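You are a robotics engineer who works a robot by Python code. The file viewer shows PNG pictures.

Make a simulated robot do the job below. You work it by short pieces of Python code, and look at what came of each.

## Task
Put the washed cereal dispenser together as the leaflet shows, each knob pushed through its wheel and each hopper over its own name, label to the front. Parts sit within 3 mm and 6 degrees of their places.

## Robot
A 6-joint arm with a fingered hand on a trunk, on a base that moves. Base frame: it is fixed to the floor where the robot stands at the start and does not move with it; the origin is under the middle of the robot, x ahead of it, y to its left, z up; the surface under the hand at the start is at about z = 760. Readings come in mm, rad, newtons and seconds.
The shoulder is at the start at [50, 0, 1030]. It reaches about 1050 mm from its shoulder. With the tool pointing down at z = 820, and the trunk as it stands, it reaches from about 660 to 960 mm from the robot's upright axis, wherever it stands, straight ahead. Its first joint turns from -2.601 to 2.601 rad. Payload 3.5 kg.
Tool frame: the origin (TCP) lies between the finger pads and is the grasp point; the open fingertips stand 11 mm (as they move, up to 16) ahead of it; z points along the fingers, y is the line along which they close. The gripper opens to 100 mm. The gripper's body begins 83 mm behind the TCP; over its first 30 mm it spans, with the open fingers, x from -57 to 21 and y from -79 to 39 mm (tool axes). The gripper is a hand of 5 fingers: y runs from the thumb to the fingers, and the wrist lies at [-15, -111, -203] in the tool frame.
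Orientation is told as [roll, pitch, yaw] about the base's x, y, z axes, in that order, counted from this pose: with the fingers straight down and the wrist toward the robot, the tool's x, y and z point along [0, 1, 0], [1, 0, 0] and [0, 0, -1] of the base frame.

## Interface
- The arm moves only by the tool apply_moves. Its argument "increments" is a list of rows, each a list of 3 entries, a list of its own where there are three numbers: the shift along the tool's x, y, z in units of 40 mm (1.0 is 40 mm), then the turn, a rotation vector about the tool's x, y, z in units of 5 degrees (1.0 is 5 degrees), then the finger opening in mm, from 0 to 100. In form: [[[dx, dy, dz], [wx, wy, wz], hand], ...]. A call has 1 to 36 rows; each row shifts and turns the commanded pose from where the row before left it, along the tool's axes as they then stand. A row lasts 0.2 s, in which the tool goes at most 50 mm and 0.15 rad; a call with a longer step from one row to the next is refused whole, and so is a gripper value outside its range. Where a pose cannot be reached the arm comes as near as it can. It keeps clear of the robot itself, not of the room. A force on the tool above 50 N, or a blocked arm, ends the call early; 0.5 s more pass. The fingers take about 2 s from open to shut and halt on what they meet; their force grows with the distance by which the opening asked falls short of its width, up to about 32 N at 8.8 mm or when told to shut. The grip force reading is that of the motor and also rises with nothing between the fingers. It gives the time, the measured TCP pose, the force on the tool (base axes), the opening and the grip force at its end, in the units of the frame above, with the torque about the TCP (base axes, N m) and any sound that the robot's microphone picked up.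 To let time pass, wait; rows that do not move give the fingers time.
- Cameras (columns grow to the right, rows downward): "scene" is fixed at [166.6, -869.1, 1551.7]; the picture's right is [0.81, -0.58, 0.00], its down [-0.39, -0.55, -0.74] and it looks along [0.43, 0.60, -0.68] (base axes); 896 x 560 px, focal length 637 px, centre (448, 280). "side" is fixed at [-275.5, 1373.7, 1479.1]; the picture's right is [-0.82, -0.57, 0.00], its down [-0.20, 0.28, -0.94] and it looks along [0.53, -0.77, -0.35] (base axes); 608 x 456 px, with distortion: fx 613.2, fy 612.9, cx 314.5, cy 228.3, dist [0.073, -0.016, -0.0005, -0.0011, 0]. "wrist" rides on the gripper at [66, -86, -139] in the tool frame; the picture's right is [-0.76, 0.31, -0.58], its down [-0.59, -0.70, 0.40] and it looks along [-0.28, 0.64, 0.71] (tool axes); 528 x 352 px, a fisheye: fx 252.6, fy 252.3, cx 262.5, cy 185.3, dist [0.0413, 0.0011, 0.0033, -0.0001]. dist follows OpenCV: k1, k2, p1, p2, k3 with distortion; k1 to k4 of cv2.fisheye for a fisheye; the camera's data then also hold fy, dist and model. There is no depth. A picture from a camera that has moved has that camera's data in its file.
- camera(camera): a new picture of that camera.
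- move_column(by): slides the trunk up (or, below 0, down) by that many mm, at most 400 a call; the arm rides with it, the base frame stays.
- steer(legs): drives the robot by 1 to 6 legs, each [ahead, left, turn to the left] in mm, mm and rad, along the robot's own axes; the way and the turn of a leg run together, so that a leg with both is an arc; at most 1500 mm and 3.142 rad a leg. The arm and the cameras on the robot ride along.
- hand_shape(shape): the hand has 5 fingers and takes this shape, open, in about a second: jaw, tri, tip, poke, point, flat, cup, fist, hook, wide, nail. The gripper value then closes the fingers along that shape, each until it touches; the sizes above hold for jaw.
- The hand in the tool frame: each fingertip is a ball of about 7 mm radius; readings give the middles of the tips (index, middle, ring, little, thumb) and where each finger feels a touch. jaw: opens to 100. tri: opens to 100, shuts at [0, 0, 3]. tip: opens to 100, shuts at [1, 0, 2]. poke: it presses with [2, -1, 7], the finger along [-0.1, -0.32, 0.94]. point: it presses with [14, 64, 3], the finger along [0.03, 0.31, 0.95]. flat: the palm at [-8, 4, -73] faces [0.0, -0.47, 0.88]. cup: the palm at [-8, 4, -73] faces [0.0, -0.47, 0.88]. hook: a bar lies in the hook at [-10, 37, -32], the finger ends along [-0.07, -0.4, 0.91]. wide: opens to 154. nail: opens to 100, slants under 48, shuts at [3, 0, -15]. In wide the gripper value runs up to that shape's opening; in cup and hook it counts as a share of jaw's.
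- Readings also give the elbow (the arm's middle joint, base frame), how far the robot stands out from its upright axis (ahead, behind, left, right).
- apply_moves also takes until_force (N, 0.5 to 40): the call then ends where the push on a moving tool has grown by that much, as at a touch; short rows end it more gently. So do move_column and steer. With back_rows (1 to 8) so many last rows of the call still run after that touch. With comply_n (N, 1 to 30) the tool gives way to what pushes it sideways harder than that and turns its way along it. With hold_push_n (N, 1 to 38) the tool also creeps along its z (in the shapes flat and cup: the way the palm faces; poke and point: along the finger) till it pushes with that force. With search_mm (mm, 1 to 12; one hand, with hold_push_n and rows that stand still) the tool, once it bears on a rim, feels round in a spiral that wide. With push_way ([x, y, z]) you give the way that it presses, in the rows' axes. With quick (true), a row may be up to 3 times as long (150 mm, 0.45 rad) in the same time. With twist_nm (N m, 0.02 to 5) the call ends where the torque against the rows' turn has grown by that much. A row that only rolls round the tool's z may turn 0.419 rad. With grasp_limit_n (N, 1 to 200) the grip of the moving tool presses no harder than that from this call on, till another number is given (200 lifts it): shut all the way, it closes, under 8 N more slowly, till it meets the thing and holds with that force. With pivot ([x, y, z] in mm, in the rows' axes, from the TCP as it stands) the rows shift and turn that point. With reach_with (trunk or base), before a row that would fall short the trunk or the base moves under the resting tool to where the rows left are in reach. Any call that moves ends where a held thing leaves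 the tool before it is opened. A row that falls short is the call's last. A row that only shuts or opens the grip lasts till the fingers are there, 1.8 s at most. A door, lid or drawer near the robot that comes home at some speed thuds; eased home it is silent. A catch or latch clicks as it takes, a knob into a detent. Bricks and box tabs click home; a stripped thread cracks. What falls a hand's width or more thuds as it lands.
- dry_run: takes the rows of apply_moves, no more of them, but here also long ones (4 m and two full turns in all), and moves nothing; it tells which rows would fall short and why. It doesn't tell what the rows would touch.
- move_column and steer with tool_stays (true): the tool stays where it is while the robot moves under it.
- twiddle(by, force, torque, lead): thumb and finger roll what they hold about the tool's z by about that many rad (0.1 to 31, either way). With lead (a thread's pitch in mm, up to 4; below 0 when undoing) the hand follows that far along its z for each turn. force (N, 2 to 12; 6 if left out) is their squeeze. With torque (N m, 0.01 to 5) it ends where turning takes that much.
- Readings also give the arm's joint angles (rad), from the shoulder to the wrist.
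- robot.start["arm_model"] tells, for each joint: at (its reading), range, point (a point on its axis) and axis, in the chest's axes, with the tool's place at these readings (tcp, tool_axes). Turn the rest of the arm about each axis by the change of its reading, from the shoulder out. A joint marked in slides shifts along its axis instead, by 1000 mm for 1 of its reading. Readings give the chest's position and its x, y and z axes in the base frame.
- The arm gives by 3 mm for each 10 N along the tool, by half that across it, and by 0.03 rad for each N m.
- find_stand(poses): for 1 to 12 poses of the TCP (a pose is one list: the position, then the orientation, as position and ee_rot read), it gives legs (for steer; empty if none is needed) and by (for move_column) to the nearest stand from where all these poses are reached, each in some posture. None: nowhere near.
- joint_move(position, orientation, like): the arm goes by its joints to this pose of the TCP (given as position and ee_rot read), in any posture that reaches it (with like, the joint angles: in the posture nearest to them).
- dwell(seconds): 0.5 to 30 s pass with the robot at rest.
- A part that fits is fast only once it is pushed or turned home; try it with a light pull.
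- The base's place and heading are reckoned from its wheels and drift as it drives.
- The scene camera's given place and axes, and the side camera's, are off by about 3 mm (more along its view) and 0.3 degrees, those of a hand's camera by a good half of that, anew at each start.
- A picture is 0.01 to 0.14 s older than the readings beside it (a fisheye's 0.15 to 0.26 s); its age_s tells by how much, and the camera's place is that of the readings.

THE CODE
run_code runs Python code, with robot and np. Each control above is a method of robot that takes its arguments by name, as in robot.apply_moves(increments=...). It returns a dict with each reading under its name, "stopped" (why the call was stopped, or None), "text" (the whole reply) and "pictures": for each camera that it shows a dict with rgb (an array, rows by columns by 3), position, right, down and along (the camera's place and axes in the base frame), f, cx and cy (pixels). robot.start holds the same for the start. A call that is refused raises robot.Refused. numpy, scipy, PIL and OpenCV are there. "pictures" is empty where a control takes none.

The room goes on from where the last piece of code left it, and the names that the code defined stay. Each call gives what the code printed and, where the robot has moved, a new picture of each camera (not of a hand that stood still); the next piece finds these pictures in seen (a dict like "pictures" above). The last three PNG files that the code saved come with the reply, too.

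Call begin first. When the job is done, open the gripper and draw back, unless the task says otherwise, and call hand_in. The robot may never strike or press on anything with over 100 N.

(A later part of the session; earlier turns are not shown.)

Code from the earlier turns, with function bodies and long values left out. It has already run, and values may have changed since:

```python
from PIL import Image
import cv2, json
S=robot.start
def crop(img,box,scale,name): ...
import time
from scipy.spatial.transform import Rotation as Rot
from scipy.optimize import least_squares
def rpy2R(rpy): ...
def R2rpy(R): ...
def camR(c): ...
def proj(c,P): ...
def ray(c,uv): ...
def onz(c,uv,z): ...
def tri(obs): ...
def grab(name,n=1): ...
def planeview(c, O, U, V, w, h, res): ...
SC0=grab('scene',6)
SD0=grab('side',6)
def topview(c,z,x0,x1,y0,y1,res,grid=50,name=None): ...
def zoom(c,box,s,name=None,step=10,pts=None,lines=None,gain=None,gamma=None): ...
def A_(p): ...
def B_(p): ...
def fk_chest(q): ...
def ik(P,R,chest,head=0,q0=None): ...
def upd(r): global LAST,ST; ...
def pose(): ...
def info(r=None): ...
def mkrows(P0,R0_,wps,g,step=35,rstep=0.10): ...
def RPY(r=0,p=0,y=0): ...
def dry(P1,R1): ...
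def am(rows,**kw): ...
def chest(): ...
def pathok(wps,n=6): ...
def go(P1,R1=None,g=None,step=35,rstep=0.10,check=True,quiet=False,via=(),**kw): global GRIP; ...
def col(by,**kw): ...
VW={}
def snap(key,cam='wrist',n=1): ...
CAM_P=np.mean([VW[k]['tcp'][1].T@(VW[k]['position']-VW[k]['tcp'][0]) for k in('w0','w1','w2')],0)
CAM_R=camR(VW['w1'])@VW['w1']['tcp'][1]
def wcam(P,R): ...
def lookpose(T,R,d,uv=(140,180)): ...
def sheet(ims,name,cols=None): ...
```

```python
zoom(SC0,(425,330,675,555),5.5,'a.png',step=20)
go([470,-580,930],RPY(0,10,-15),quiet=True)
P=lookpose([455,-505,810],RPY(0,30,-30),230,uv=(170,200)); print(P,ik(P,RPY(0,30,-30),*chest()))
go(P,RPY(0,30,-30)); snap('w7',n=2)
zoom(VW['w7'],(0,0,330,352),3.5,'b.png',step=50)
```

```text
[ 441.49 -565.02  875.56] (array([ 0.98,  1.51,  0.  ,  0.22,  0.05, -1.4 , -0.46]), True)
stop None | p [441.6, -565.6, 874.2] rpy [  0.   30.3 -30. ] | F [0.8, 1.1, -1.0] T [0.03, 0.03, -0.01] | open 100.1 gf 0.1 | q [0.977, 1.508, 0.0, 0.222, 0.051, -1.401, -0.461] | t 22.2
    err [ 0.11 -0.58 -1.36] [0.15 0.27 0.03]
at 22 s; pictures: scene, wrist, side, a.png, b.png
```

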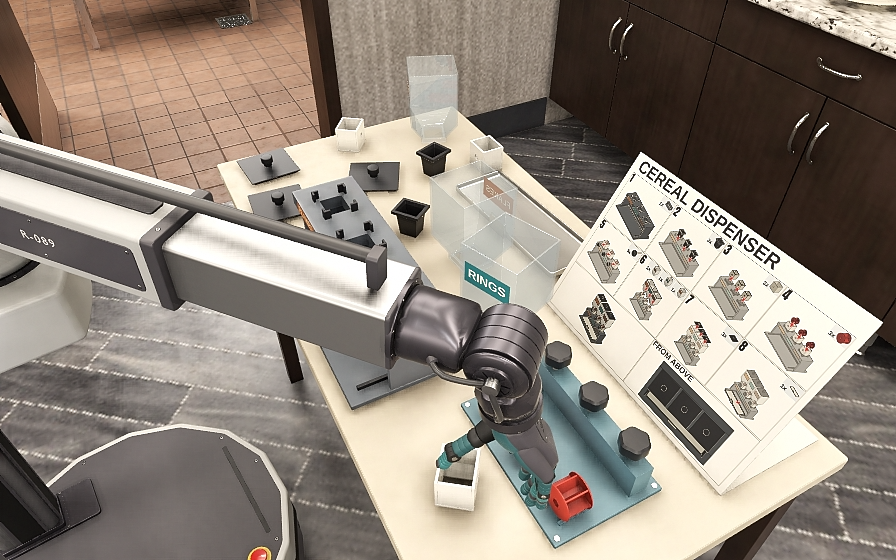

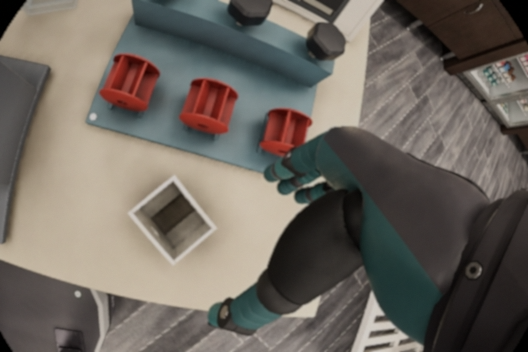

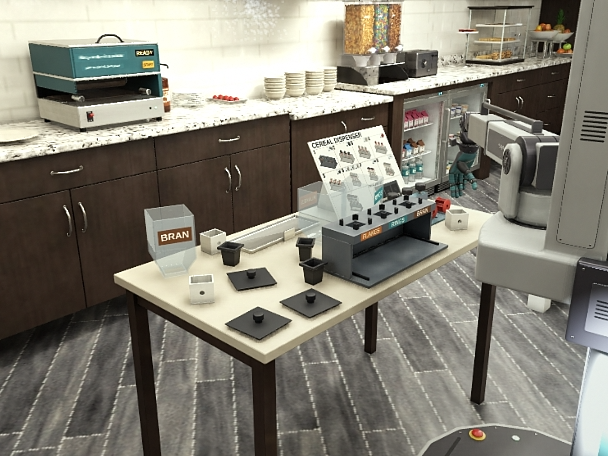

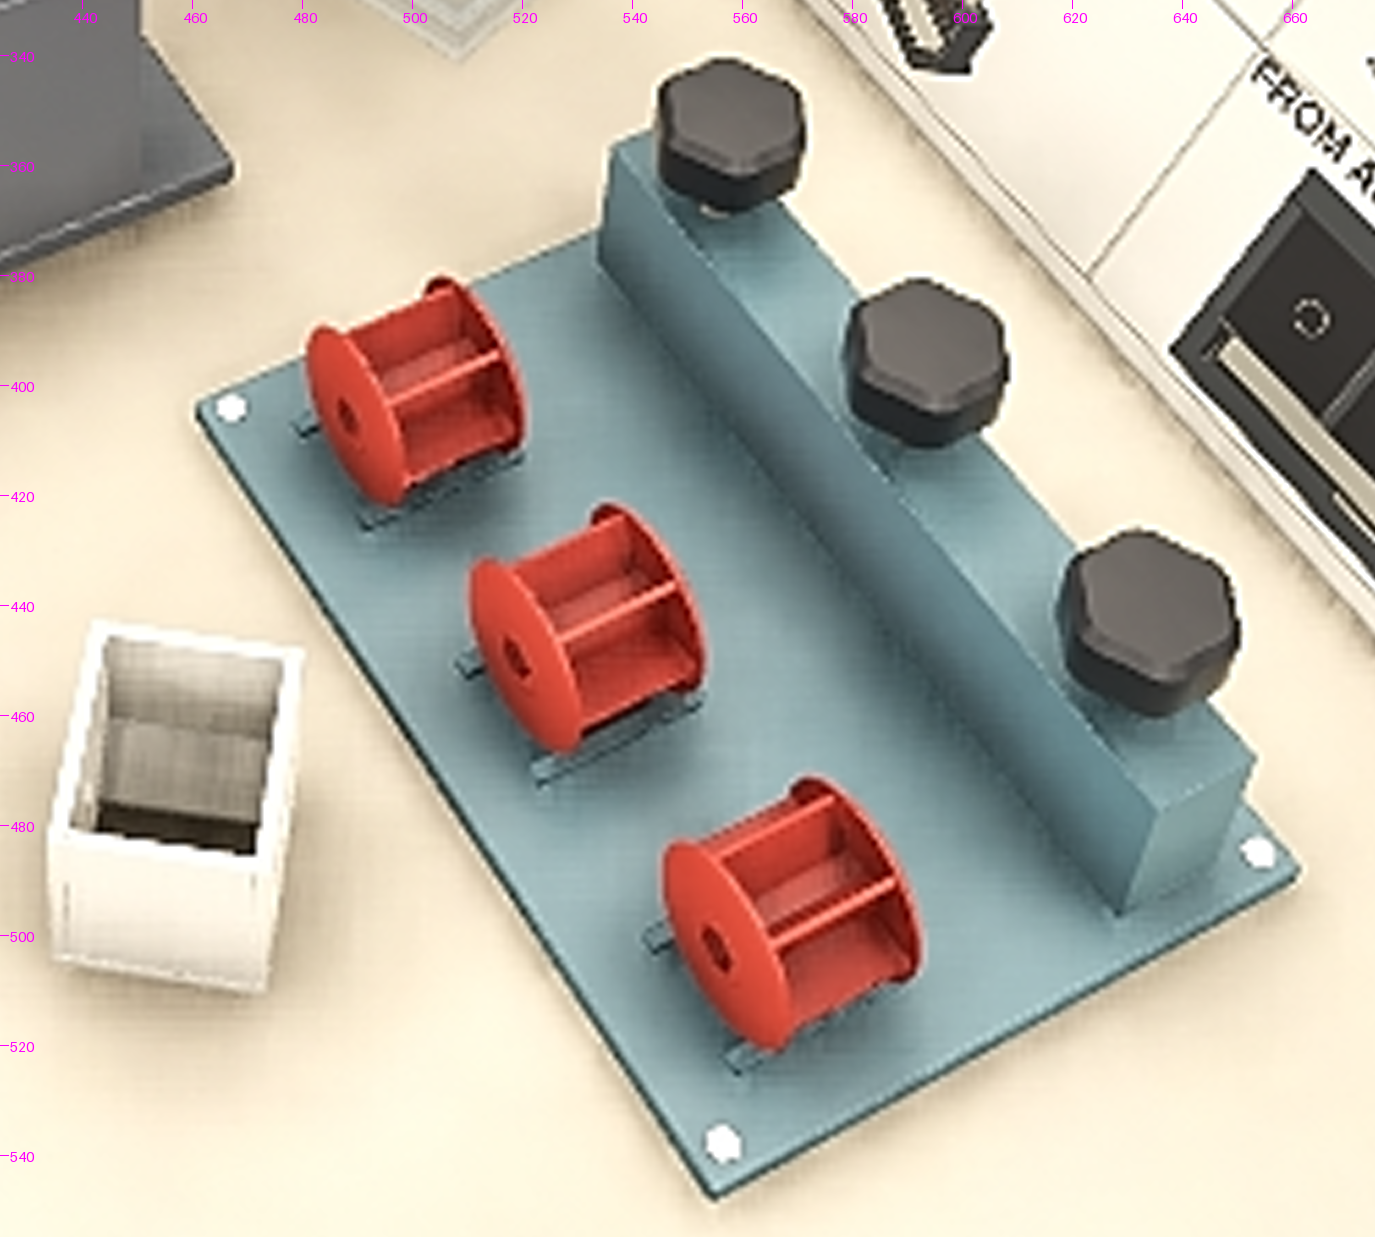

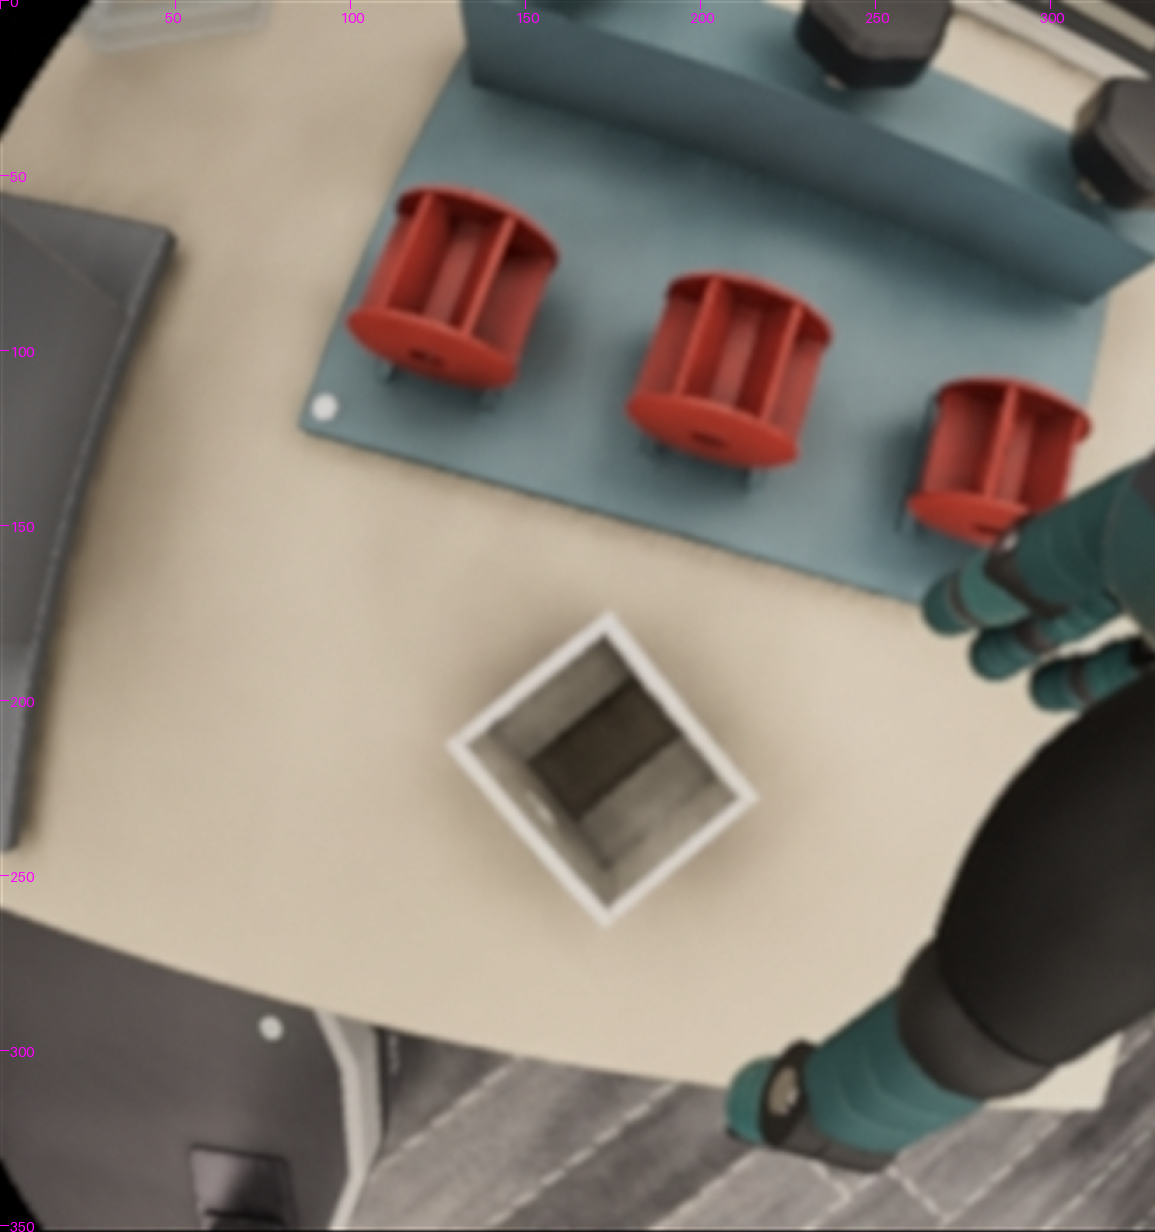

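```python
go([500,-540,980],RPY(0,10,-20),quiet=True)
for key,T,R,d in [('l1',[850,-560,950],RPY(0,-25,-10),260),('l2',[850,-420,930],RPY(0,-25,-10),260)]:
    P=lookpose(T,R,d,uv=(150,150)); print(P,ik(P,R,*chest()))
    go(P,R); snap(key,n=3)
O=np.array([922.8,-333.7,1022.]); U=np.array([860.1,-749.2,1026.])-O; V=np.array([774.6,-321.1,760])-O
lw,lh=np.linalg.norm(U),np.linalg.norm(V)
Image.fromarray(planeview(VW['l1'],O+U*0.25,U/lw,V/lh,lw*.75,lh*.75,4.5)).save('a.png')
Image.fromarray(planeview(VW['l2'],O,U/lw,V/lh,lw*.65,lh,4.5)).save('b.png')
```

```text
[ 752.53 -647.89  996.65] (array([ 0.88,  1.55,  0.  ,  0.33,  0.9 , -0.82, -1.09]), False)
Traceback (most recent call last):
  File "code12", line 5, in <module>
    go(P,R); snap(key,n=3)
    ~~^^^^^
  File "code7", line 27, in go
    if not ok: raise Exception(f'IK path not ok {q}')
               ^^^^^^^^^^^^^^^^^^^^^^^^^^^^^^^^^^^^^^
Exception: IK path not ok [ 0.88  1.55  0.    0.33  0.9  -0.82 -1.09]
at 23 s; pictures: scene, wrist, side
```

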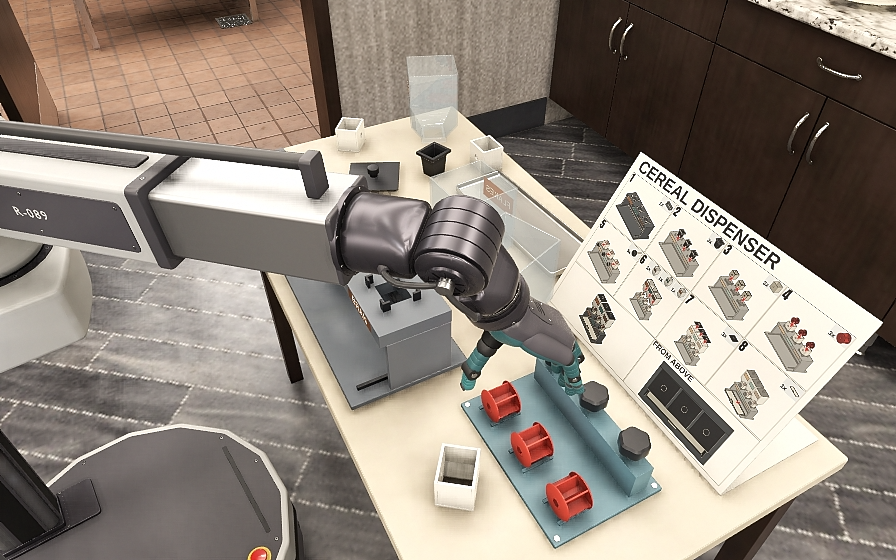

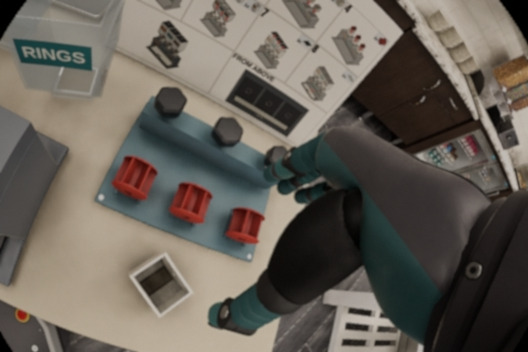

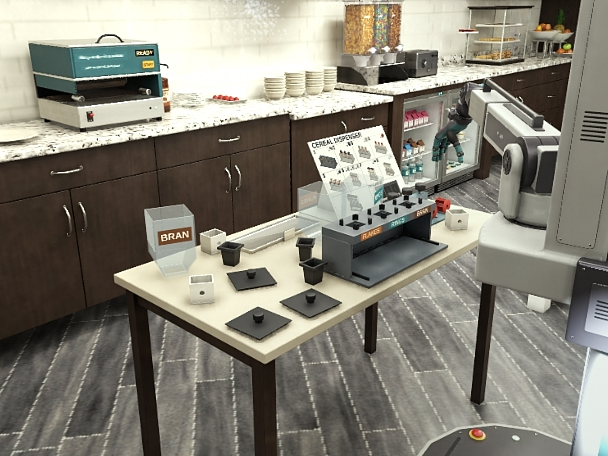

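```python
snap('w8')
for key,T,R,d in [('l1',[830,-560,930],RPY(0,-5,-10),245),('l2',[850,-420,930],RPY(0,-5,-10),245)]:
    P=lookpose(T,R,d,uv=(215,85)); print(P,ik(P,R,*chest()))
    P[2]=max(P[2],960 if key=='l2' else 930)
    go(P,R); snap(key,n=3)
O=np.array([922.8,-333.7,1022.]); U=np.array([860.1,-749.2,1026.])-O; V=np.array([774.6,-321.1,760])-O
lw,lh=np.linalg.norm(U),np.linalg.norm(V)
Image.fromarray(planeview(VW['l1'],O+U*0.25,U/lw,V/lh,lw*.75,lh*.75,4.)).save('a.png')
Image.fromarray(planeview(VW['l2'],O,U/lw,V/lh,lw*.65,lh,4.)).save('b.png')
```

```text
[ 707.31 -630.26  927.65] (array([ 0.87,  1.54,  0.  ,  0.34,  0.53, -1.  , -0.86]), False)
Traceback (most recent call last):
  File "code13", line 6, in <module>
    go(P,R); snap(key,n=3)
    ~~^^^^^
  File "code7", line 27, in go
    if not ok: raise Exception(f'IK path not ok {q}')
               ^^^^^^^^^^^^^^^^^^^^^^^^^^^^^^^^^^^^^^
Exception: IK path not ok [ 0.87  1.54  0.    0.34  0.53 -1.   -0.86]
at 23 s; pictures: none, as the robot has not moved
```

```python
for key,P,R in [('l1',[690,-590,945],RPY(0,-8,-10)),('l2',[720,-480,970],RPY(0,-12,-10))]:
    go(P,R); snap(key,n=3)
O=np.array([922.8,-333.7,1022.]); U=np.array([860.1,-749.2,1026.])-O; V=np.array([774.6,-321.1,760])-O
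lw,lh=np.linalg.norm(U),np.linalg.norm(V)
Image.fromarray(planeview(VW['l1'],O+U*0.25,U/lw,V/lh,lw*.75,lh,3.6)).save('a.png')
Image.fromarray(planeview(VW['l2'],O,U/lw,V/lh,lw*.65,lh,3.6)).save('b.png')
```

```text
stop None | p [692.0, -591.7, 944.8] rpy [  0.2  -7.7 -10.2] | F [0.2, 0.5, 0.5] T [-0.02, 0.01, 0.0] | open 100.1 gf 0.1 | q [0.855, 1.548, 0.0, 0.29, 0.567, -0.974, -0.864] | t 25.0
    err [ 2.  -1.7 -0.2] [ 0.27  0.22 -0.17]
stop None | p [719.1, -481.0, 969.0] rpy [ -0.2 -12.3 -10.1] | F [0.1, 0.1, 0.2] T [-0.04, -0.01, -0.05] | open 100.1 gf 0.1 | q [0.733, 1.562, 0.0, 0.218, 0.553, -0.86, -0.771] | t 26.4
    err [-0.9 -1.  -1. ] [-0.27 -0.22 -0.13]
at 26 s; pictures: scene, wrist, side, a.png, b.png
```

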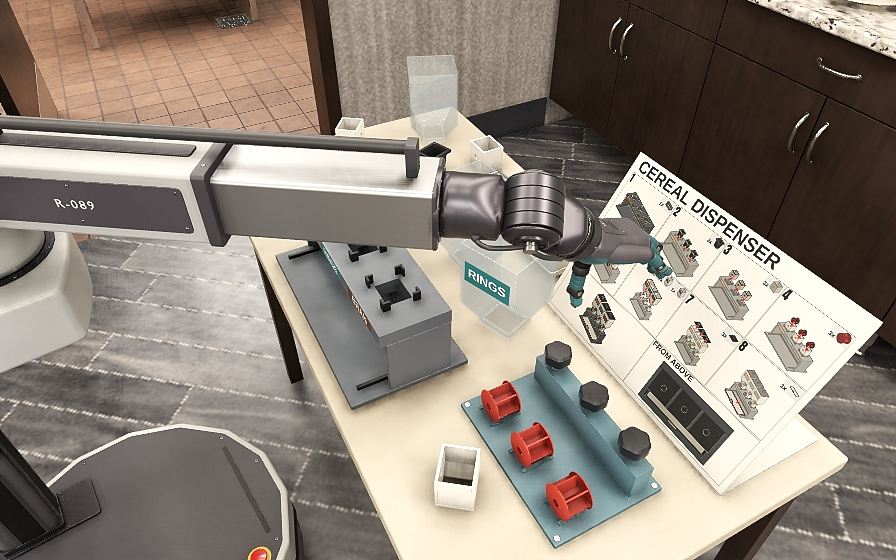

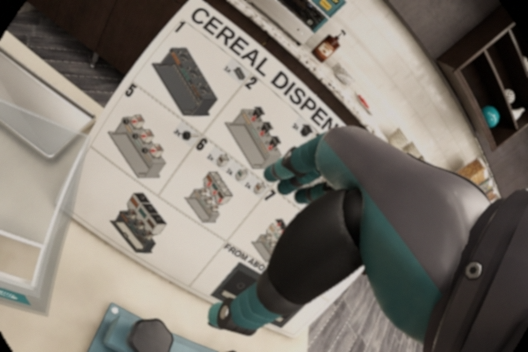

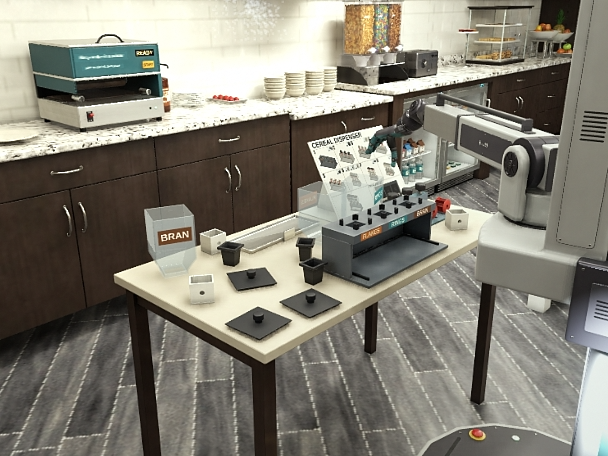

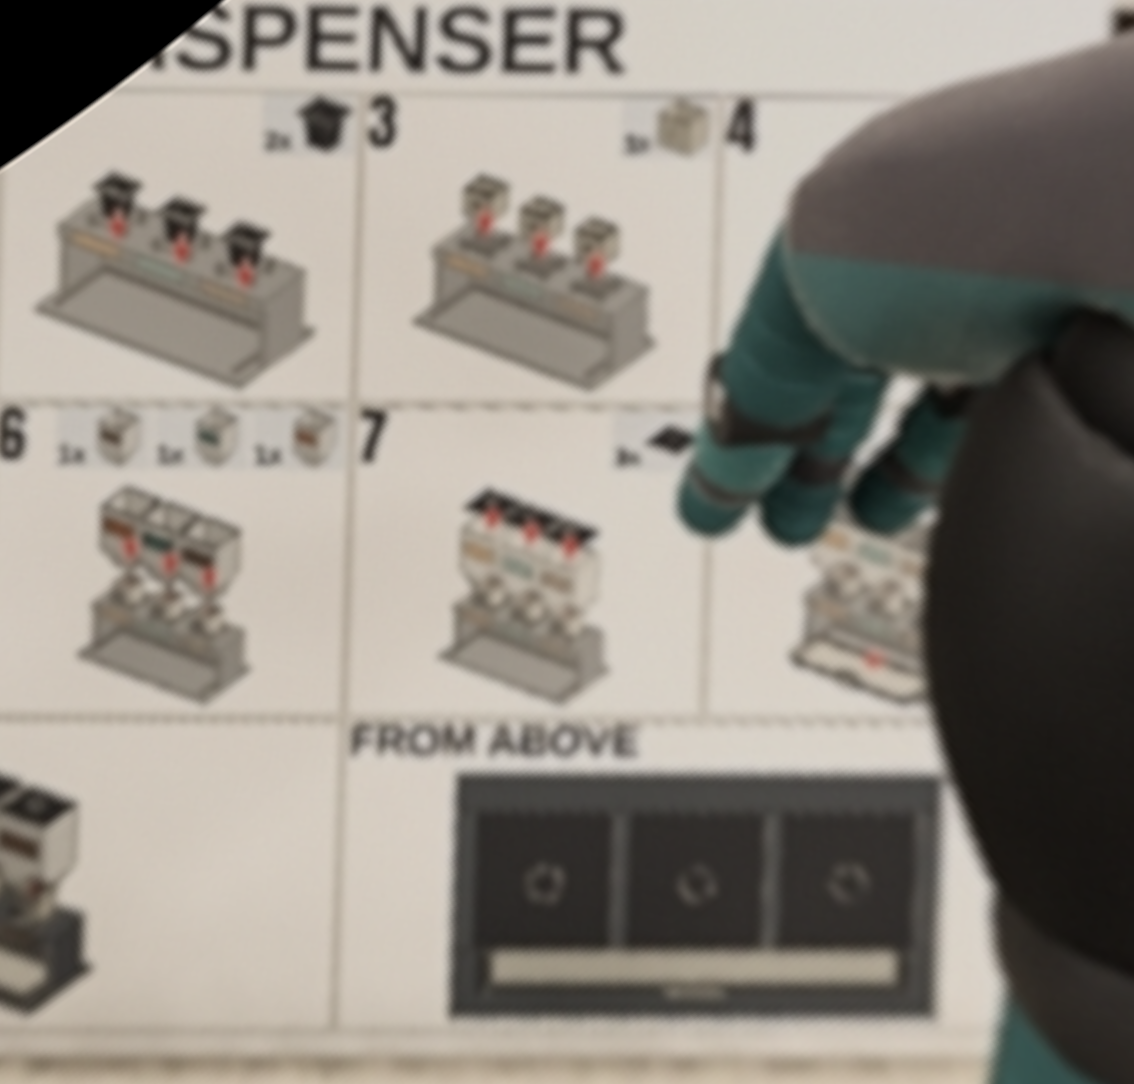

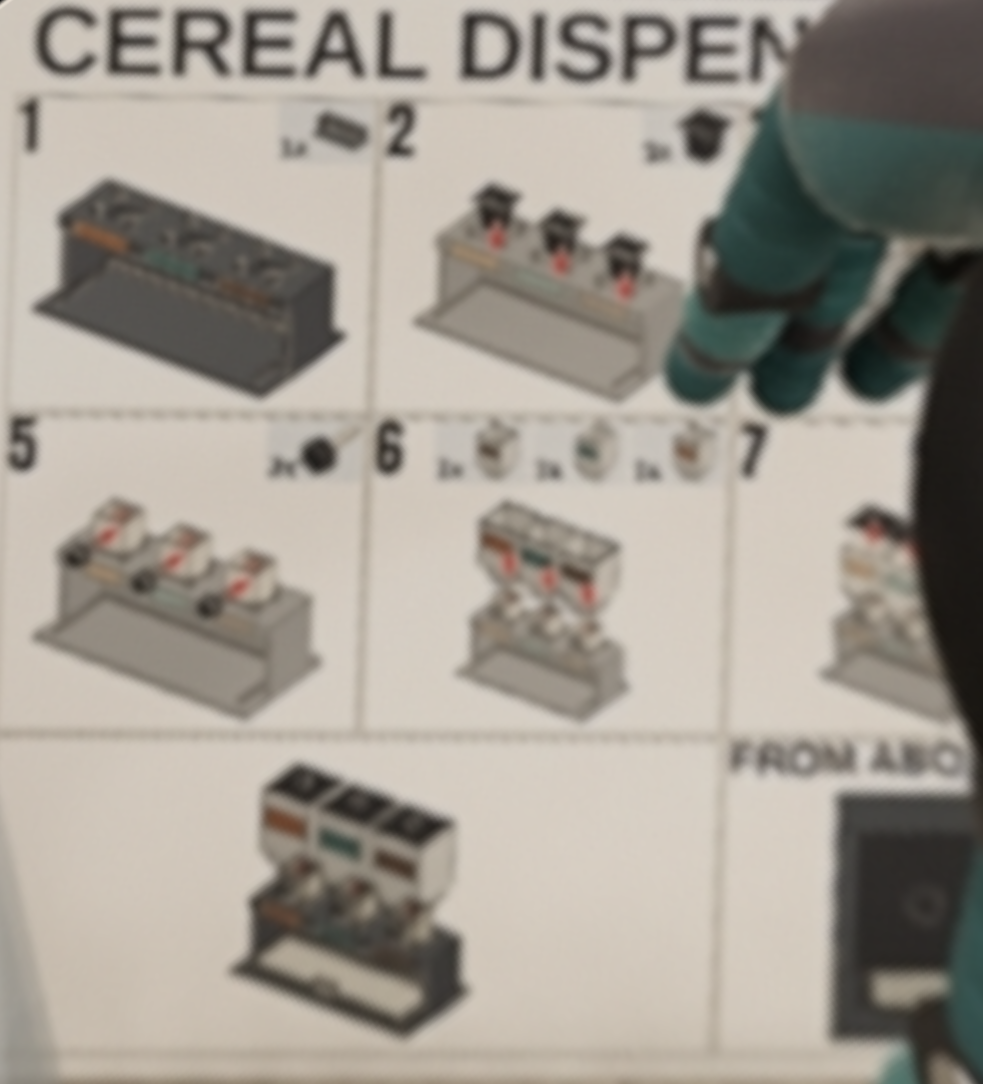

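```python
go([690,-440,1070],RPY(0,0,-10),quiet=True)
for key,P,R in [('w9',[720,-380,1070],RPY(0,20,-10)),('w10',[760,-170,1070],RPY(0,20,0)),('w11',[800,30,1020],RPY(0,15,0)),('w12',[760,200,1000],RPY(0,15,10)),('w13',[600,180,990],RPY(0,25,10))]:
    go(P,R,quiet=True); snap(key)
sheet([zoom(VW[k],(0,0,330,352),2.2,step=50) for k in('w9','w10')],'a.png')
sheet([zoom(VW[k],(0,0,330,352),2.2,step=50) for k in('w11','w12')],'b.png')
info()
```

```text
stop None | p [599.7, 178.9, 988.6] rpy [-0.2 24.5 10.3] | F [0.1, -0.1, -0.1] T [-0.02, -0.01, -0.03] | open 100.1 gf 0.1 | q [-0.291, 1.695, 0.0, 0.084, -0.026, -1.478, 0.112] | t 36.4
at 36 s; pictures: scene, wrist, side, a.png, b.png
```

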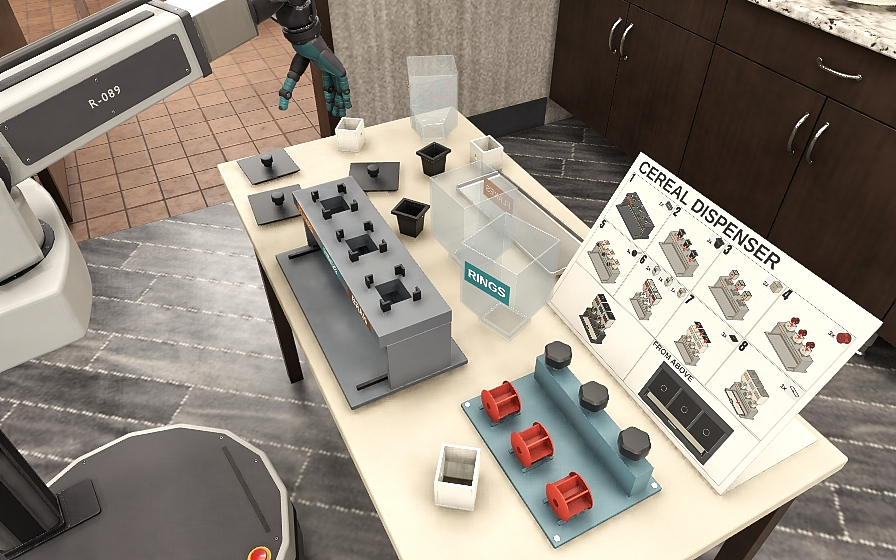

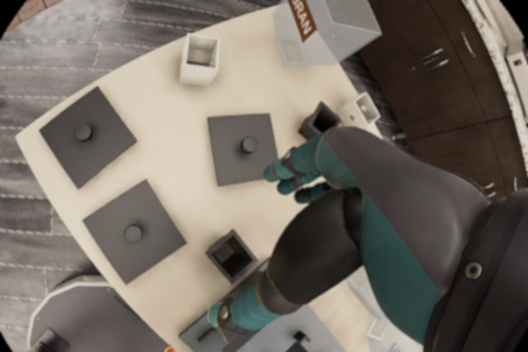

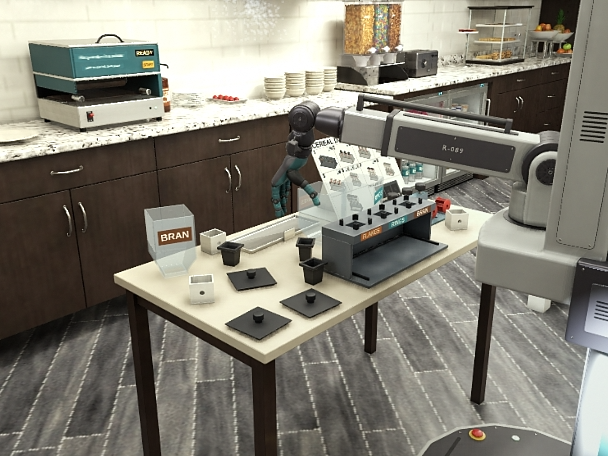

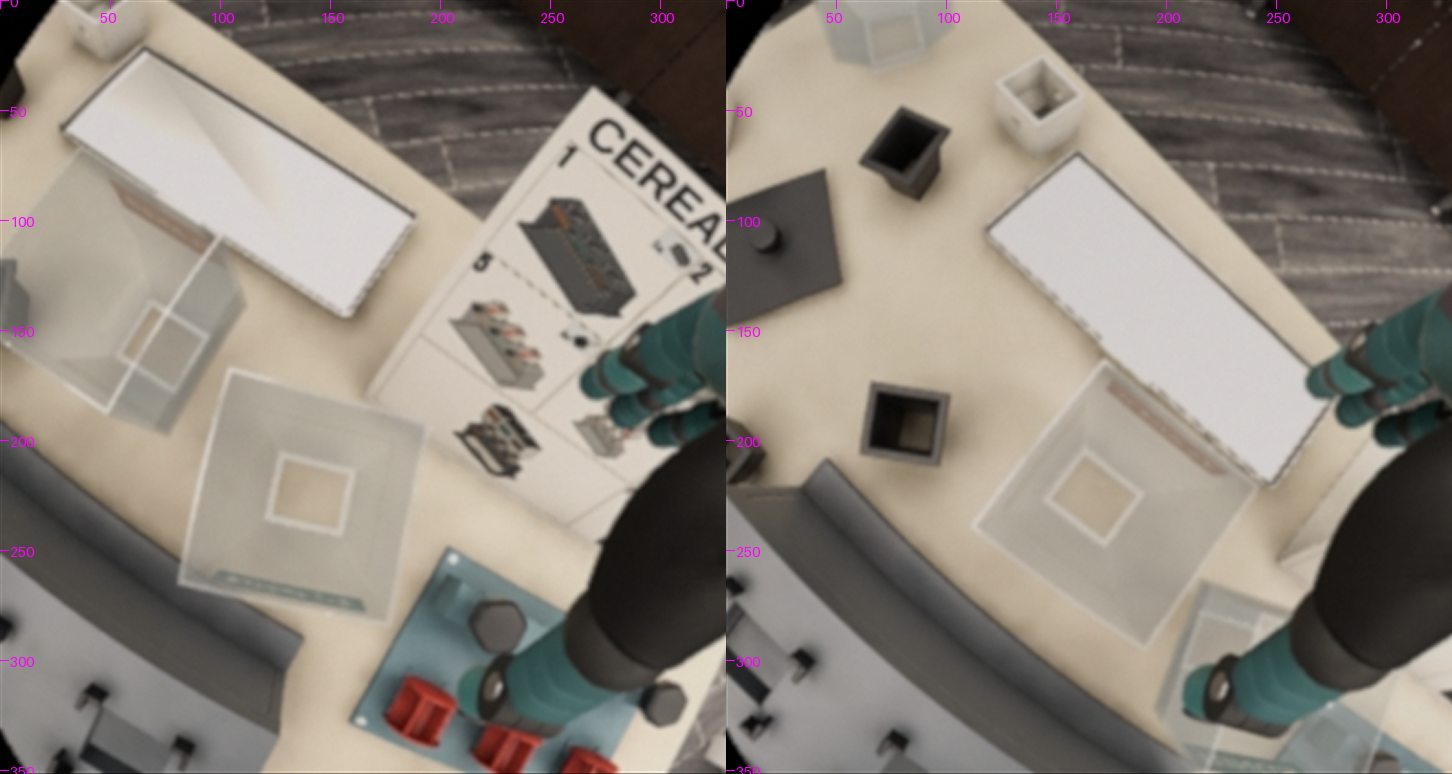

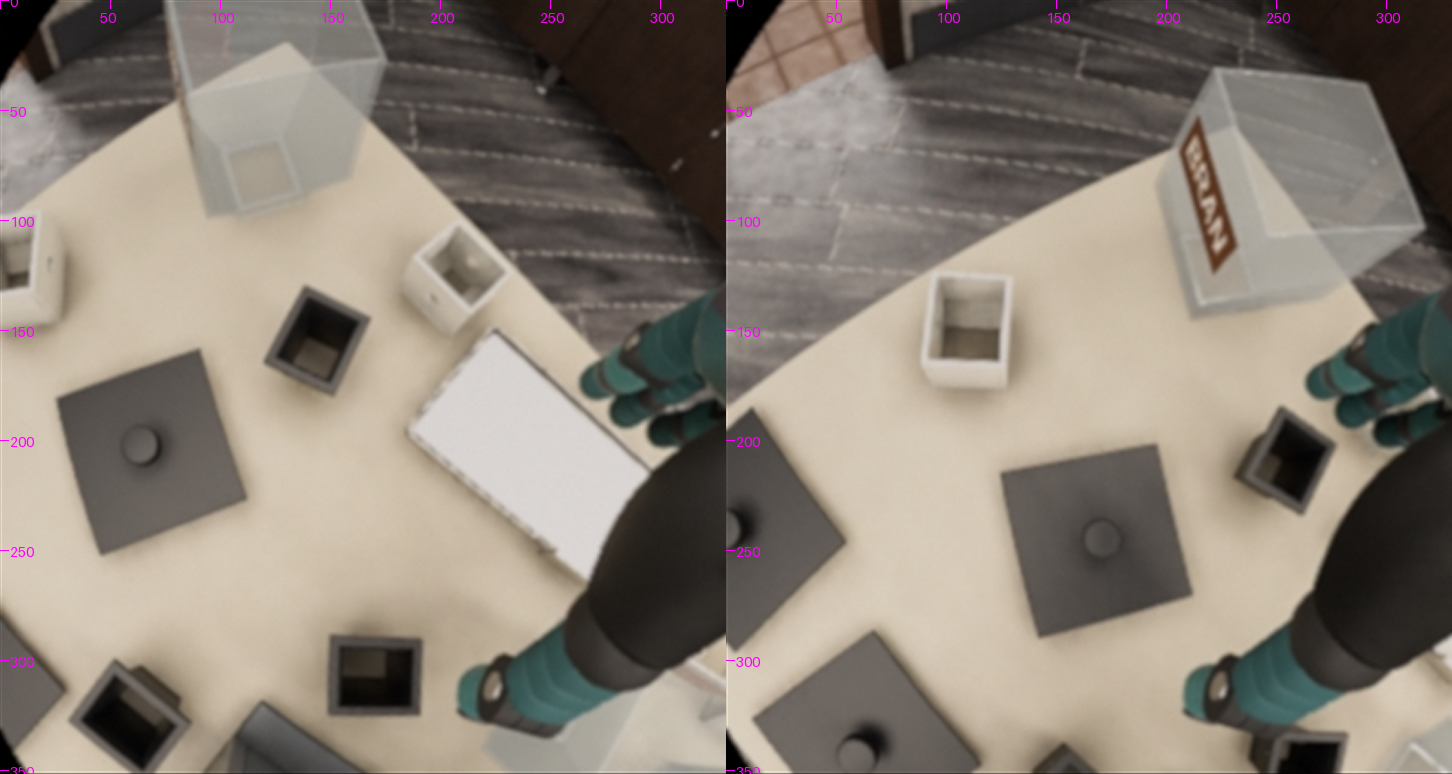

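```python
from scipy.ndimage import map_coordinates, gaussian_filter
import pickle
SC0['cam']='scene'; SD0['cam']='side'; VW['w0']['cam']='wrist'; VW['sc0']=SC0; VW['sd0']=SD0
# hand mask for open jaw
HM=np.zeros((352,528),np.uint8)
cv2.fillPoly(HM,[np.int32([(258,172),(275,155),(325,122),(360,120),(528,170),(528,352),(400,352),(365,275),(262,335),(235,340),(203,325),(205,298),(250,280),(266,250),(292,208),(275,198)])],1)
def Rz(a): return Rot.from_euler('z',a,degrees=True).as_matrix()
def rect(x0,x1,y0,y1,z): return np.array([[x0,y0,z],[x1,y0,z],[x1,y1,z],[x0,y1,z],[x0,y0,z]],float)
def crect(a,b,z,cx=0,cy=0): return rect(cx-a/2,cx+a/2,cy-b/2,cy+b/2,z)
def place(L,x,y,z,yaw): return np.array(L)@Rz(yaw).T+[x,y,z]
def segs(polys): return np.array([[L[i],L[i+1]] for L in polys for i in range(len(L)-1)])
def adj(c,d):
    # d: translation (base) mm, rotvec (base) deg
    o=dict(c); r=Rot.from_rotvec(np.radians(d[3:])).as_matrix(); M=camR(c)@r.T
    o['position']=np.array(c['position'])+d[:3]; o['right'],o['down'],o['along']=M; return o
def adjw(c,m):
    R=c['tcp'][1]; return adj(c,np.r_[R@m[:3],R@m[3:]])
def edgeobs(c,sg,rng=3.,spacing=2.5,mask=None,thr=4,trim=2.,occ=None,sig=None):
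    if 'fl' not in c or c.get('flid')!=id(c['rgb']):
        c['fl']=gaussian_filter(c['rgb'].astype(np.float32),(0.6,0.6,0)); c['flid']=id(c['rgb'])
    im=c['fl']; H,W=im.shape[:2]; out=[]
    ss=np.arange(-rng-1,rng+1.01,0.25)
    for k,(a,b) in enumerate(sg):
        if min((a-c['position'])@np.array(c['along']),(b-c['position'])@np.array(c['along']))<10: continue
        e=proj(c,[a,b]); L=np.linalg.norm(e[1]-e[0])
        if L<2 or L>2000: continue
        tr=min(trim/L,0.45); n=max(1,min(int(L/spacing),14)); ts=np.linspace(tr,1-tr,n) if n>1 else np.array([.5])
        P=a+np.outer(ts,b-a); uv=proj(c,P); t=proj(c,P+(b-a)*0.01)-uv; t/=np.linalg.norm(t,axis=1)[:,None]; nn=np.c_[-t[:,1],t[:,0]]
        vis=np.ones(n,bool) if occ is None else ~occ(c['position'],P)
        for j in range(n):
            u,v=uv[j]
            if not vis[j] or not(rng+2<u<W-rng-3 and rng+2<v<H-rng-3): continue
            if mask is not None and mask[int(v),int(u)]: continue
            if c.get('model')=='fisheye' and np.hypot(u-262,v-185)>295: continue
            pr=0
            for o in(-.7,0,.7):
                q=uv[j]+t[j]*o+np.outer(ss,nn[j]); pr=pr+np.stack([map_coordinates(im[...,ch],[q[:,1],q[:,0]],order=1) for ch in range(3)],1)/3
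            g=np.linalg.norm(pr[4:]-pr[:-4],axis=1)/np.sqrt(3); s=ss[2:-2]
            pk=[i for i in range(1,len(g)-1) if g[i]>=g[i-1] and g[i]>g[i+1] and g[i]>thr and abs(s[i])<=rng]
            if not pk: continue
            i=max(pk,key=lambda i:g[i]*np.exp(-0.5*(s[i]/(sig or rng*0.7))**2))
            lo=i;hi=i
            while lo>0 and g[lo-1]>0.7*g[i] and g[lo-1]<=g[lo]: lo-=1
            while hi<len(g)-1 and g[hi+1]>0.7*g[i] and g[hi+1]<=g[hi]: hi+=1
            w=g[lo:hi+1]-0.7*g[i]; s0=(w*s[lo:hi+1]).sum()/w.sum()
            out.append([k,ts[j],*(uv[j]+nn[j]*s0),*nn[j],min(1,g[i]/10)])
    return np.array(out).reshape(-1,7)
def edgeres(c,sg,o):
    if len(o)==0: return np.zeros(0)
    k=o[:,0].astype(int); P=sg[k,0]+(sg[k,1]-sg[k,0])*o[:,1:2]
    return ((proj(c,P)-o[:,2:4])*o[:,4:6]).sum(1)*o[:,6]
def boxocc(boxes):
    # boxes: (centre,R,half)
    def f(o,P):
        hit=np.zeros(len(P),bool)
        for ce,R,h in boxes:
            oo=(o-ce)@R; d=(P-o)@R; d[np.abs(d)<1e-9]=1e-9
            t1=(-np.array(h)-oo)/d; t2=(np.array(h)-oo)/d
            tn=np.minimum(t1,t2).max(1); tf=np.maximum(t1,t2).min(1)
            hit|=(tn<tf)&(tn<1)&(tf>0)
        return hit
    return f
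def pk(key,box0,s,pts): return [(box0[0]+p[0]/s,box0[1]+p[1]/s) for p in pts]
# rough poses from picked corners
def rough(key,pts,z):
    P=np.array([onz(VW[key],p,z) for p in pts]); ce=P.mean(0); e1=(P[1]-P[0]+P[2]-P[3])/2; e2=(P[3]-P[0]+P[2]-P[1])/2
    print(key,ce,'side1',np.linalg.norm(e1).round(1),np.degrees(np.arctan2(e1[1],e1[0])).round(1),'side2',np.linalg.norm(e2).round(1),np.degrees(np.arctan2(e2[1],e2[0])).round(1))
rough('w3',pk(0,(0,0),3.5,[(384,620),(462,535),(560,635),(485,718)]),899)
rough('w11',pk(0,(0,0),2.2,[(329,635),(423,638),(421,715),(328,714)]),817)
rough('w11',pk(0,(0,0),2.2,[(305,285),(371,319),(333,396),(263,361)]),817)
rough('w1',pk(0,(0,0),2.5,[(138,642),(193,582),(261,648),(210,709)]),817)
rough('w11',pk(0,(0,0),2.2,[(56,398),(200,348),(247,498),(102,555)]),768)
rough('w13',[(39,129),(97,86),(136,141),(79,188)],768)
rough('w13',[(83,220),(146,179),(186,243),(127,284)],768)
rough('w7',pk(0,(0,0),3.5,[(445,745),(610,610),(760,797),(605,927)]),822)
rough('w12',pk(0,(0,0),2.2,[(933-726,272),(1013-726,274),(1010-726,363),(921-726,361)]),822)
rough('w11',pk(0,(0,0),2.2,[(412,260),(458,222),(512,273),(466,314)]),822)
rough('w9',pk(0,(0,0),2.2,[(229,368),(430,426),(386,622),(178,582)]),915)
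rough('w10',pk(0,(0,0),2.2,[(1103-726,360),(1257-726,486),(1146-726,650),(972-726,526)]),915)
rough('w12',pk(0,(0,0),2.2,[(1216-726,68),(1368-726,83),(1425-726,228),(1266-726,238)]),915)
rough('w9',pk(0,(0,0),2.2,[(145,47),(417,215),(350,319),(60,128)]),770)
rough('sc0',pk(0,(425,330),5.5,[(195,403),(712,1190),(1300,868),(760,165)]),765)
```

```text
w3 [ 516.8  -134.51  899.  ] side1 39.2 -7.9 side2 48.1 -98.1
w11 [699.04   1.69 817.  ] side1 60.2 -62.0 side2 51.7 -151.4
w11 [858.87 153.02 817.  ] side1 51.2 -79.0 side2 59.7 -168.3
w1 [591.39 118.52 817.  ] side1 49.4 -7.0 side2 57.9 -97.8
w11 [734.93 210.84 768.  ] side1 112.6 -33.9 side2 112.9 -124.0
w13 [555.82 390.49 768.  ] side1 109.7 -4.4 side2 112.4 -94.2
w13 [513.16 234.92 768.  ] side1 110.7 -11.6 side2 112.0 -102.0
w7 [ 438.69 -508.19  822.  ] side1 51.1 -45.6 side2 58.9 -135.4
w12 [765.01 373.28 822.  ] side1 52.5 -43.0 side2 57.4 -133.8
w11 [967.68 107.31 822.  ] side1 51.8 -8.3 side2 56.2 -96.6
w9 [ 686.81 -303.64  915.  ] side1 117.0 -78.4 side2 115.8 -169.1
w10 [ 739.03 -142.81  915.  ] side1 117.2 -93.2 side2 116.5 177.2
w12 [979.67 301.89 915.  ] side1 123.9 -29.3 side2 123.7 -121.3
w9 [ 903.01 -102.79  770.  ] side1 338.1 -94.6 side2 114.7 176.1
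sc0 [ 592.85 -542.76  765.  ] side1 246.8 -99.5 side2 180.1 -8.4
at 36 s; pictures: none, as the robot has not moved
```

```python
G=dict(zt=760,
 st_x=517.5,st_y=-135,st_a=-8.1,st_z=899,st_x0=-50,st_x1=64,st_hy=198,ho_a=39.5,ho_b=48,pitch=124.5,ba_x0=-106,ba_x1=92,ba_hy=199,ba_z=770,
 sp_a=51,sp_b=59,sp_z=817,
 sp1_x=699,sp1_y=1.7,sp1_a=28.3,sp2_x=858.9,sp2_y=153,sp2_a=-78.6,sp3_x=591.4,sp3_y=118.5,sp3_a=-7.4,
 li_a=112,li_b=112,li_z=768,li1_x=555.8,li1_y=390.5,li1_a=-4.3,li2_x=513.2,li2_y=235,li2_a=-11.8,li3_x=735,li3_y=210.8,li3_a=-34,
 hs_a=51.5,hs_b=58.5,hs_z=822,hs1_x=438.7,hs1_y=-508.2,hs1_a=-45.5,hs2_x=765,hs2_y=373.3,hs2_a=-43.4,hs3_x=967.7,hs3_y=107.3,hs3_a=-7.5,
 ra_x=592.9,ra_y=-542.8,ra_a=-8.5,ra_l=180,ra_w=247,ra_z=765)
def m_stand(g,parts='thb'):
    L=[]
    if 't' in parts: L+=[rect(g['st_x0'],g['st_x1'],-g['st_hy'],g['st_hy'],g['st_z'])]
    if 'h' in parts: L+=[crect(g['ho_a'],g['ho_b'],g['st_z'],0,k*g['pitch']) for k in(1,0,-1)]
    if 'b' in parts: L+=[rect(g['ba_x0'],g['ba_x1'],-g['ba_hy'],g['ba_hy'],g['ba_z'])]
    return [place(l,g['st_x'],g['st_y'],0,g['st_a']) for l in L]
def m_rect(g,t,i): return [place(crect(g[t+'_a'],g[t+'_b'],g[t+'_z']),g[f'{t}{i}_x'],g[f'{t}{i}_y'],0,g[f'{t}{i}_a'])]
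def m_all(g):
    L=m_stand(g)
    for t in('sp','li','hs'):
        for i in(1,2,3): L+=m_rect(g,t,i)
    L+=[place(crect(g['ra_l'],g['ra_w'],g['ra_z']),g['ra_x'],g['ra_y'],0,g['ra_a'])]
    return L
def SW(p,g=None):
    g=g or G; return place(p,g['st_x'],g['st_y'],0,g['st_a'])
def occ0():
    B=[(SW([7,0,830]),Rz(G['st_a']),(54,195,66)),(np.array([687,-304,850.]),Rz(11),(60,60,68)),(np.array([739,-143,850.]),Rz(-3),(60,60,68)),(np.array([680,-555,805.]),Rz(-8),(25,125,42))]
    for t in('sp','hs'):
        for i in(1,2,3): B.append((np.array([G[f'{t}{i}_x'],G[f'{t}{i}_y'],787]),Rz(G[f'{t}{i}_a']),(24,27,26)))
    return boxocc(B)
keys=['sc0','sd0']+[f'w{i}' for i in range(14)]
CAL={'scene':np.zeros(6),'side':np.zeros(6),'wrist':np.zeros(6)}; PV={k:np.zeros(6) for k in keys[2:]}
def cc(k,CAL_=None,PV_=None):
    CAL_=CAL_ or CAL; PV_=PV if PV_ is None else PV_
    c=VW[k]
    if c['cam']=='wrist':
        c2=adjw(c,CAL_['wrist'])
        return adj(c2,PV_[k]) if k in PV_ else c2
    return adj(c,CAL_[c['cam']])
from scipy.sparse import lil_matrix
def bundle(rng,names):
    global G,CAL,PV
    sg=segs(m_all(G)); oc=occ0()
    obs={k:edgeobs(cc(k),sg,rng,3,HM if k[0]=='w' else None,occ=oc) for k in keys}
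    def unpack(x):
        g=dict(G); g.update(zip(names,x[:len(names)])); i=len(names)
        cal={n:x[i+6*j:i+6*j+6] for j,n in enumerate(('scene','side','wrist'))}; i+=18
        pv={k:x[i+6*j:i+6*j+6] for j,k in enumerate(keys[2:])}; return g,cal,pv
    def f(x):
        g,cal,pv=unpack(x); sg=segs(m_all(g))
        r=np.concatenate([edgeres(cc(k,cal,pv),sg,obs[k]) for k in keys]); r=r/0.4; r=np.sign(r)*np.sqrt(2*np.log1p(r*r/2))*0.5
        pr=[cal['scene']/[4,4,4,.3,.3,.3],cal['side']/[4,4,4,.3,.3,.3],cal['wrist']/[2,2,2,.2,.2,.2]]+[pv[k]/[.7,.7,.7,.15,.15,.15] for k in keys[2:]]
        return np.concatenate([r]+pr)
    x0=np.concatenate([[G[n] for n in names]]+[CAL[n] for n in('scene','side','wrist')]+[PV[k] for k in keys[2:]])
    s=least_squares(f,x0,max_nfev=8,x_scale='jac'); G,CAL,PV=unpack(s.x); sg=segs(m_all(G))
    print(rng,{k:(len(obs[k]),round(float(np.median(np.abs(edgeres(cc(k),sg,obs[k])))),2)) for k in keys})
names=[n for n in G if n!='zt']
t=time.time()
for rng in(4,2.5,1.5): bundle(rng,names)
print(time.time()-t); print({k:round(float(v),1) for k,v in G.items()}); print(CAL); print(np.array(list(PV.values())))
zoom(cc('sc0'),(210,100,680,560),2.6,'a.png',step=0,lines=m_all(G))
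```

```text
4 {'sc0': (456, 0.24), 'sd0': (353, 0.55), 'w0': (163, 0.15), 'w1': (315, 0.18), 'w2': (212, 0.15), 'w3': (323, 0.19), 'w4': (200, 0.1), 'w5': (396, 0.14), 'w6': (91, 0.24), 'w7': (94, 0.82), 'w8': (86, 0.26), 'w9': (66, 0.15), 'w10': (201, 0.21), 'w11': (268, 0.18), 'w12': (179, 1.19), 'w13': (307, 0.18)}
2.5 {'sc0': (463, 0.21), 'sd0': (355, 0.49), 'w0': (164, 0.15), 'w1': (324, 0.16), 'w2': (216, 0.16), 'w3': (336, 0.17), 'w4': (201, 0.11), 'w5': (402, 0.14), 'w6': (90, 0.11), 'w7': (86, 0.18), 'w8': (83, 0.35), 'w9': (65, 0.21), 'w10': (195, 0.17), 'w11': (270, 0.18), 'w12': (210, 0.34), 'w13': (305, 0.15)}
1.5 {'sc0': (458, 0.19), 'sd0': (349, 0.4), 'w0': (159, 0.14), 'w1': (325, 0.15), 'w2': (212, 0.16), 'w3': (323, 0.16), 'w4': (203, 0.11), 'w5': (393, 0.13), 'w6': (87, 0.14), 'w7': (78, 0.15), 'w8': (80, 0.36), 'w9': (67, 0.13), 'w10': (197, 0.16), 'w11': (264, 0.17), 'w12': (222, 0.18), 'w13': (292, 0.14)}
36.275633811950684
{'zt': 760.0, 'st_x': 520.0, 'st_y': -135.5, 'st_a': -7.9, 'st_z': 900.3, 'st_x0': -55.0, 'st_x1': 60.0, 'st_hy': 200.4, 'ho_a': 39.8, 'ho_b': 47.9, 'pitch': 125.3, 'ba_x0': -111.8, 'ba_x1': 91.3, 'ba_hy': 201.9, 'ba_z': 768.2, 'sp_a': 52.0, 'sp_b': 60.6, 'sp_z': 816.4, 'sp1_x': 699.7, 'sp1_y': 1.7, 'sp1_a': 28.4, 'sp2_x': 859.1, 'sp2_y': 153.3, 'sp2_a': -77.6, 'sp3_x': 590.6, 'sp3_y': 118.0, 'sp3_a': -7.0, 'li_a': 113.8, 'li_b': 114.1, 'li_z': 767.5, 'li1_x': 560.1, 'li1_y': 390.2, 'li1_a': -4.0, 'li2_x': 517.5, 'li2_y': 235.4, 'li2_a': -11.8, 'li3_x': 734.5, 'li3_y': 210.5, 'li3_a': -33.9, 'hs_a': 48.2, 'hs_b': 57.0, 'hs_z': 818.2, 'hs1_x': 438.8, 'hs1_y': -509.3, 'hs1_a': -45.0, 'hs2_x': 768.3, 'hs2_y': 368.3, 'hs2_a': -44.3, 'hs3_x': 975.9, 'hs3_y': 110.4, 'hs3_a': -6.9, 'ra_x': 645.7, 'ra_y': -550.9, 'ra_a': -7.9, 'ra_l': 284.6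, 'ra_w': 246.9, 'ra_z': 763.5}
{'scene': array([-0.29, -2.74,  6.66,  0.07, -0.08,  0.08]), 'side': array([-0.82, -1.03,  2.34,  0.01,  0.23,  0.17]), 'wrist': array([-0.61,  1.  , -0.37, -0.04, -0.28, -0.09])}
[[ 0.52  0.34 -0.51  0.02  0.02  0.03]
 [ 0.1   1.08 -0.26  0.09  0.21  0.15]
 [ 0.76 -0.7  -0.57  0.08 -0.01  0.13]
 [-0.47  0.99 -0.86 -0.   -0.39  0.01]
 [-0.18 -0.94  0.09 -0.11  0.08  0.08]
 [ 0.02  0.65  0.36  0.03  0.04  0.05]
 [ 0.2   0.62  0.29  0.14  0.02 -0.06]
 [ 0.4  -1.24  0.68 -0.2  -0.09  0.18]
 [-1.23  0.78 -0.82  0.24  0.32 -0.12]
 [ 0.07 -0.03  0.08 -0.03  0.02 -0.05]
 [-0.29 -1.12  0.79 -0.21  0.03  0.01]
 [-0.32  1.01 -0.65  0.17  0.04  0.03]
 [-0.6  -1.4   0.64 -0.47  0.01 -0.08]
 [ 1.04  0.07  0.48  0.22 -0.3  -0.16]]
at 36 s; pictures: a.png
```

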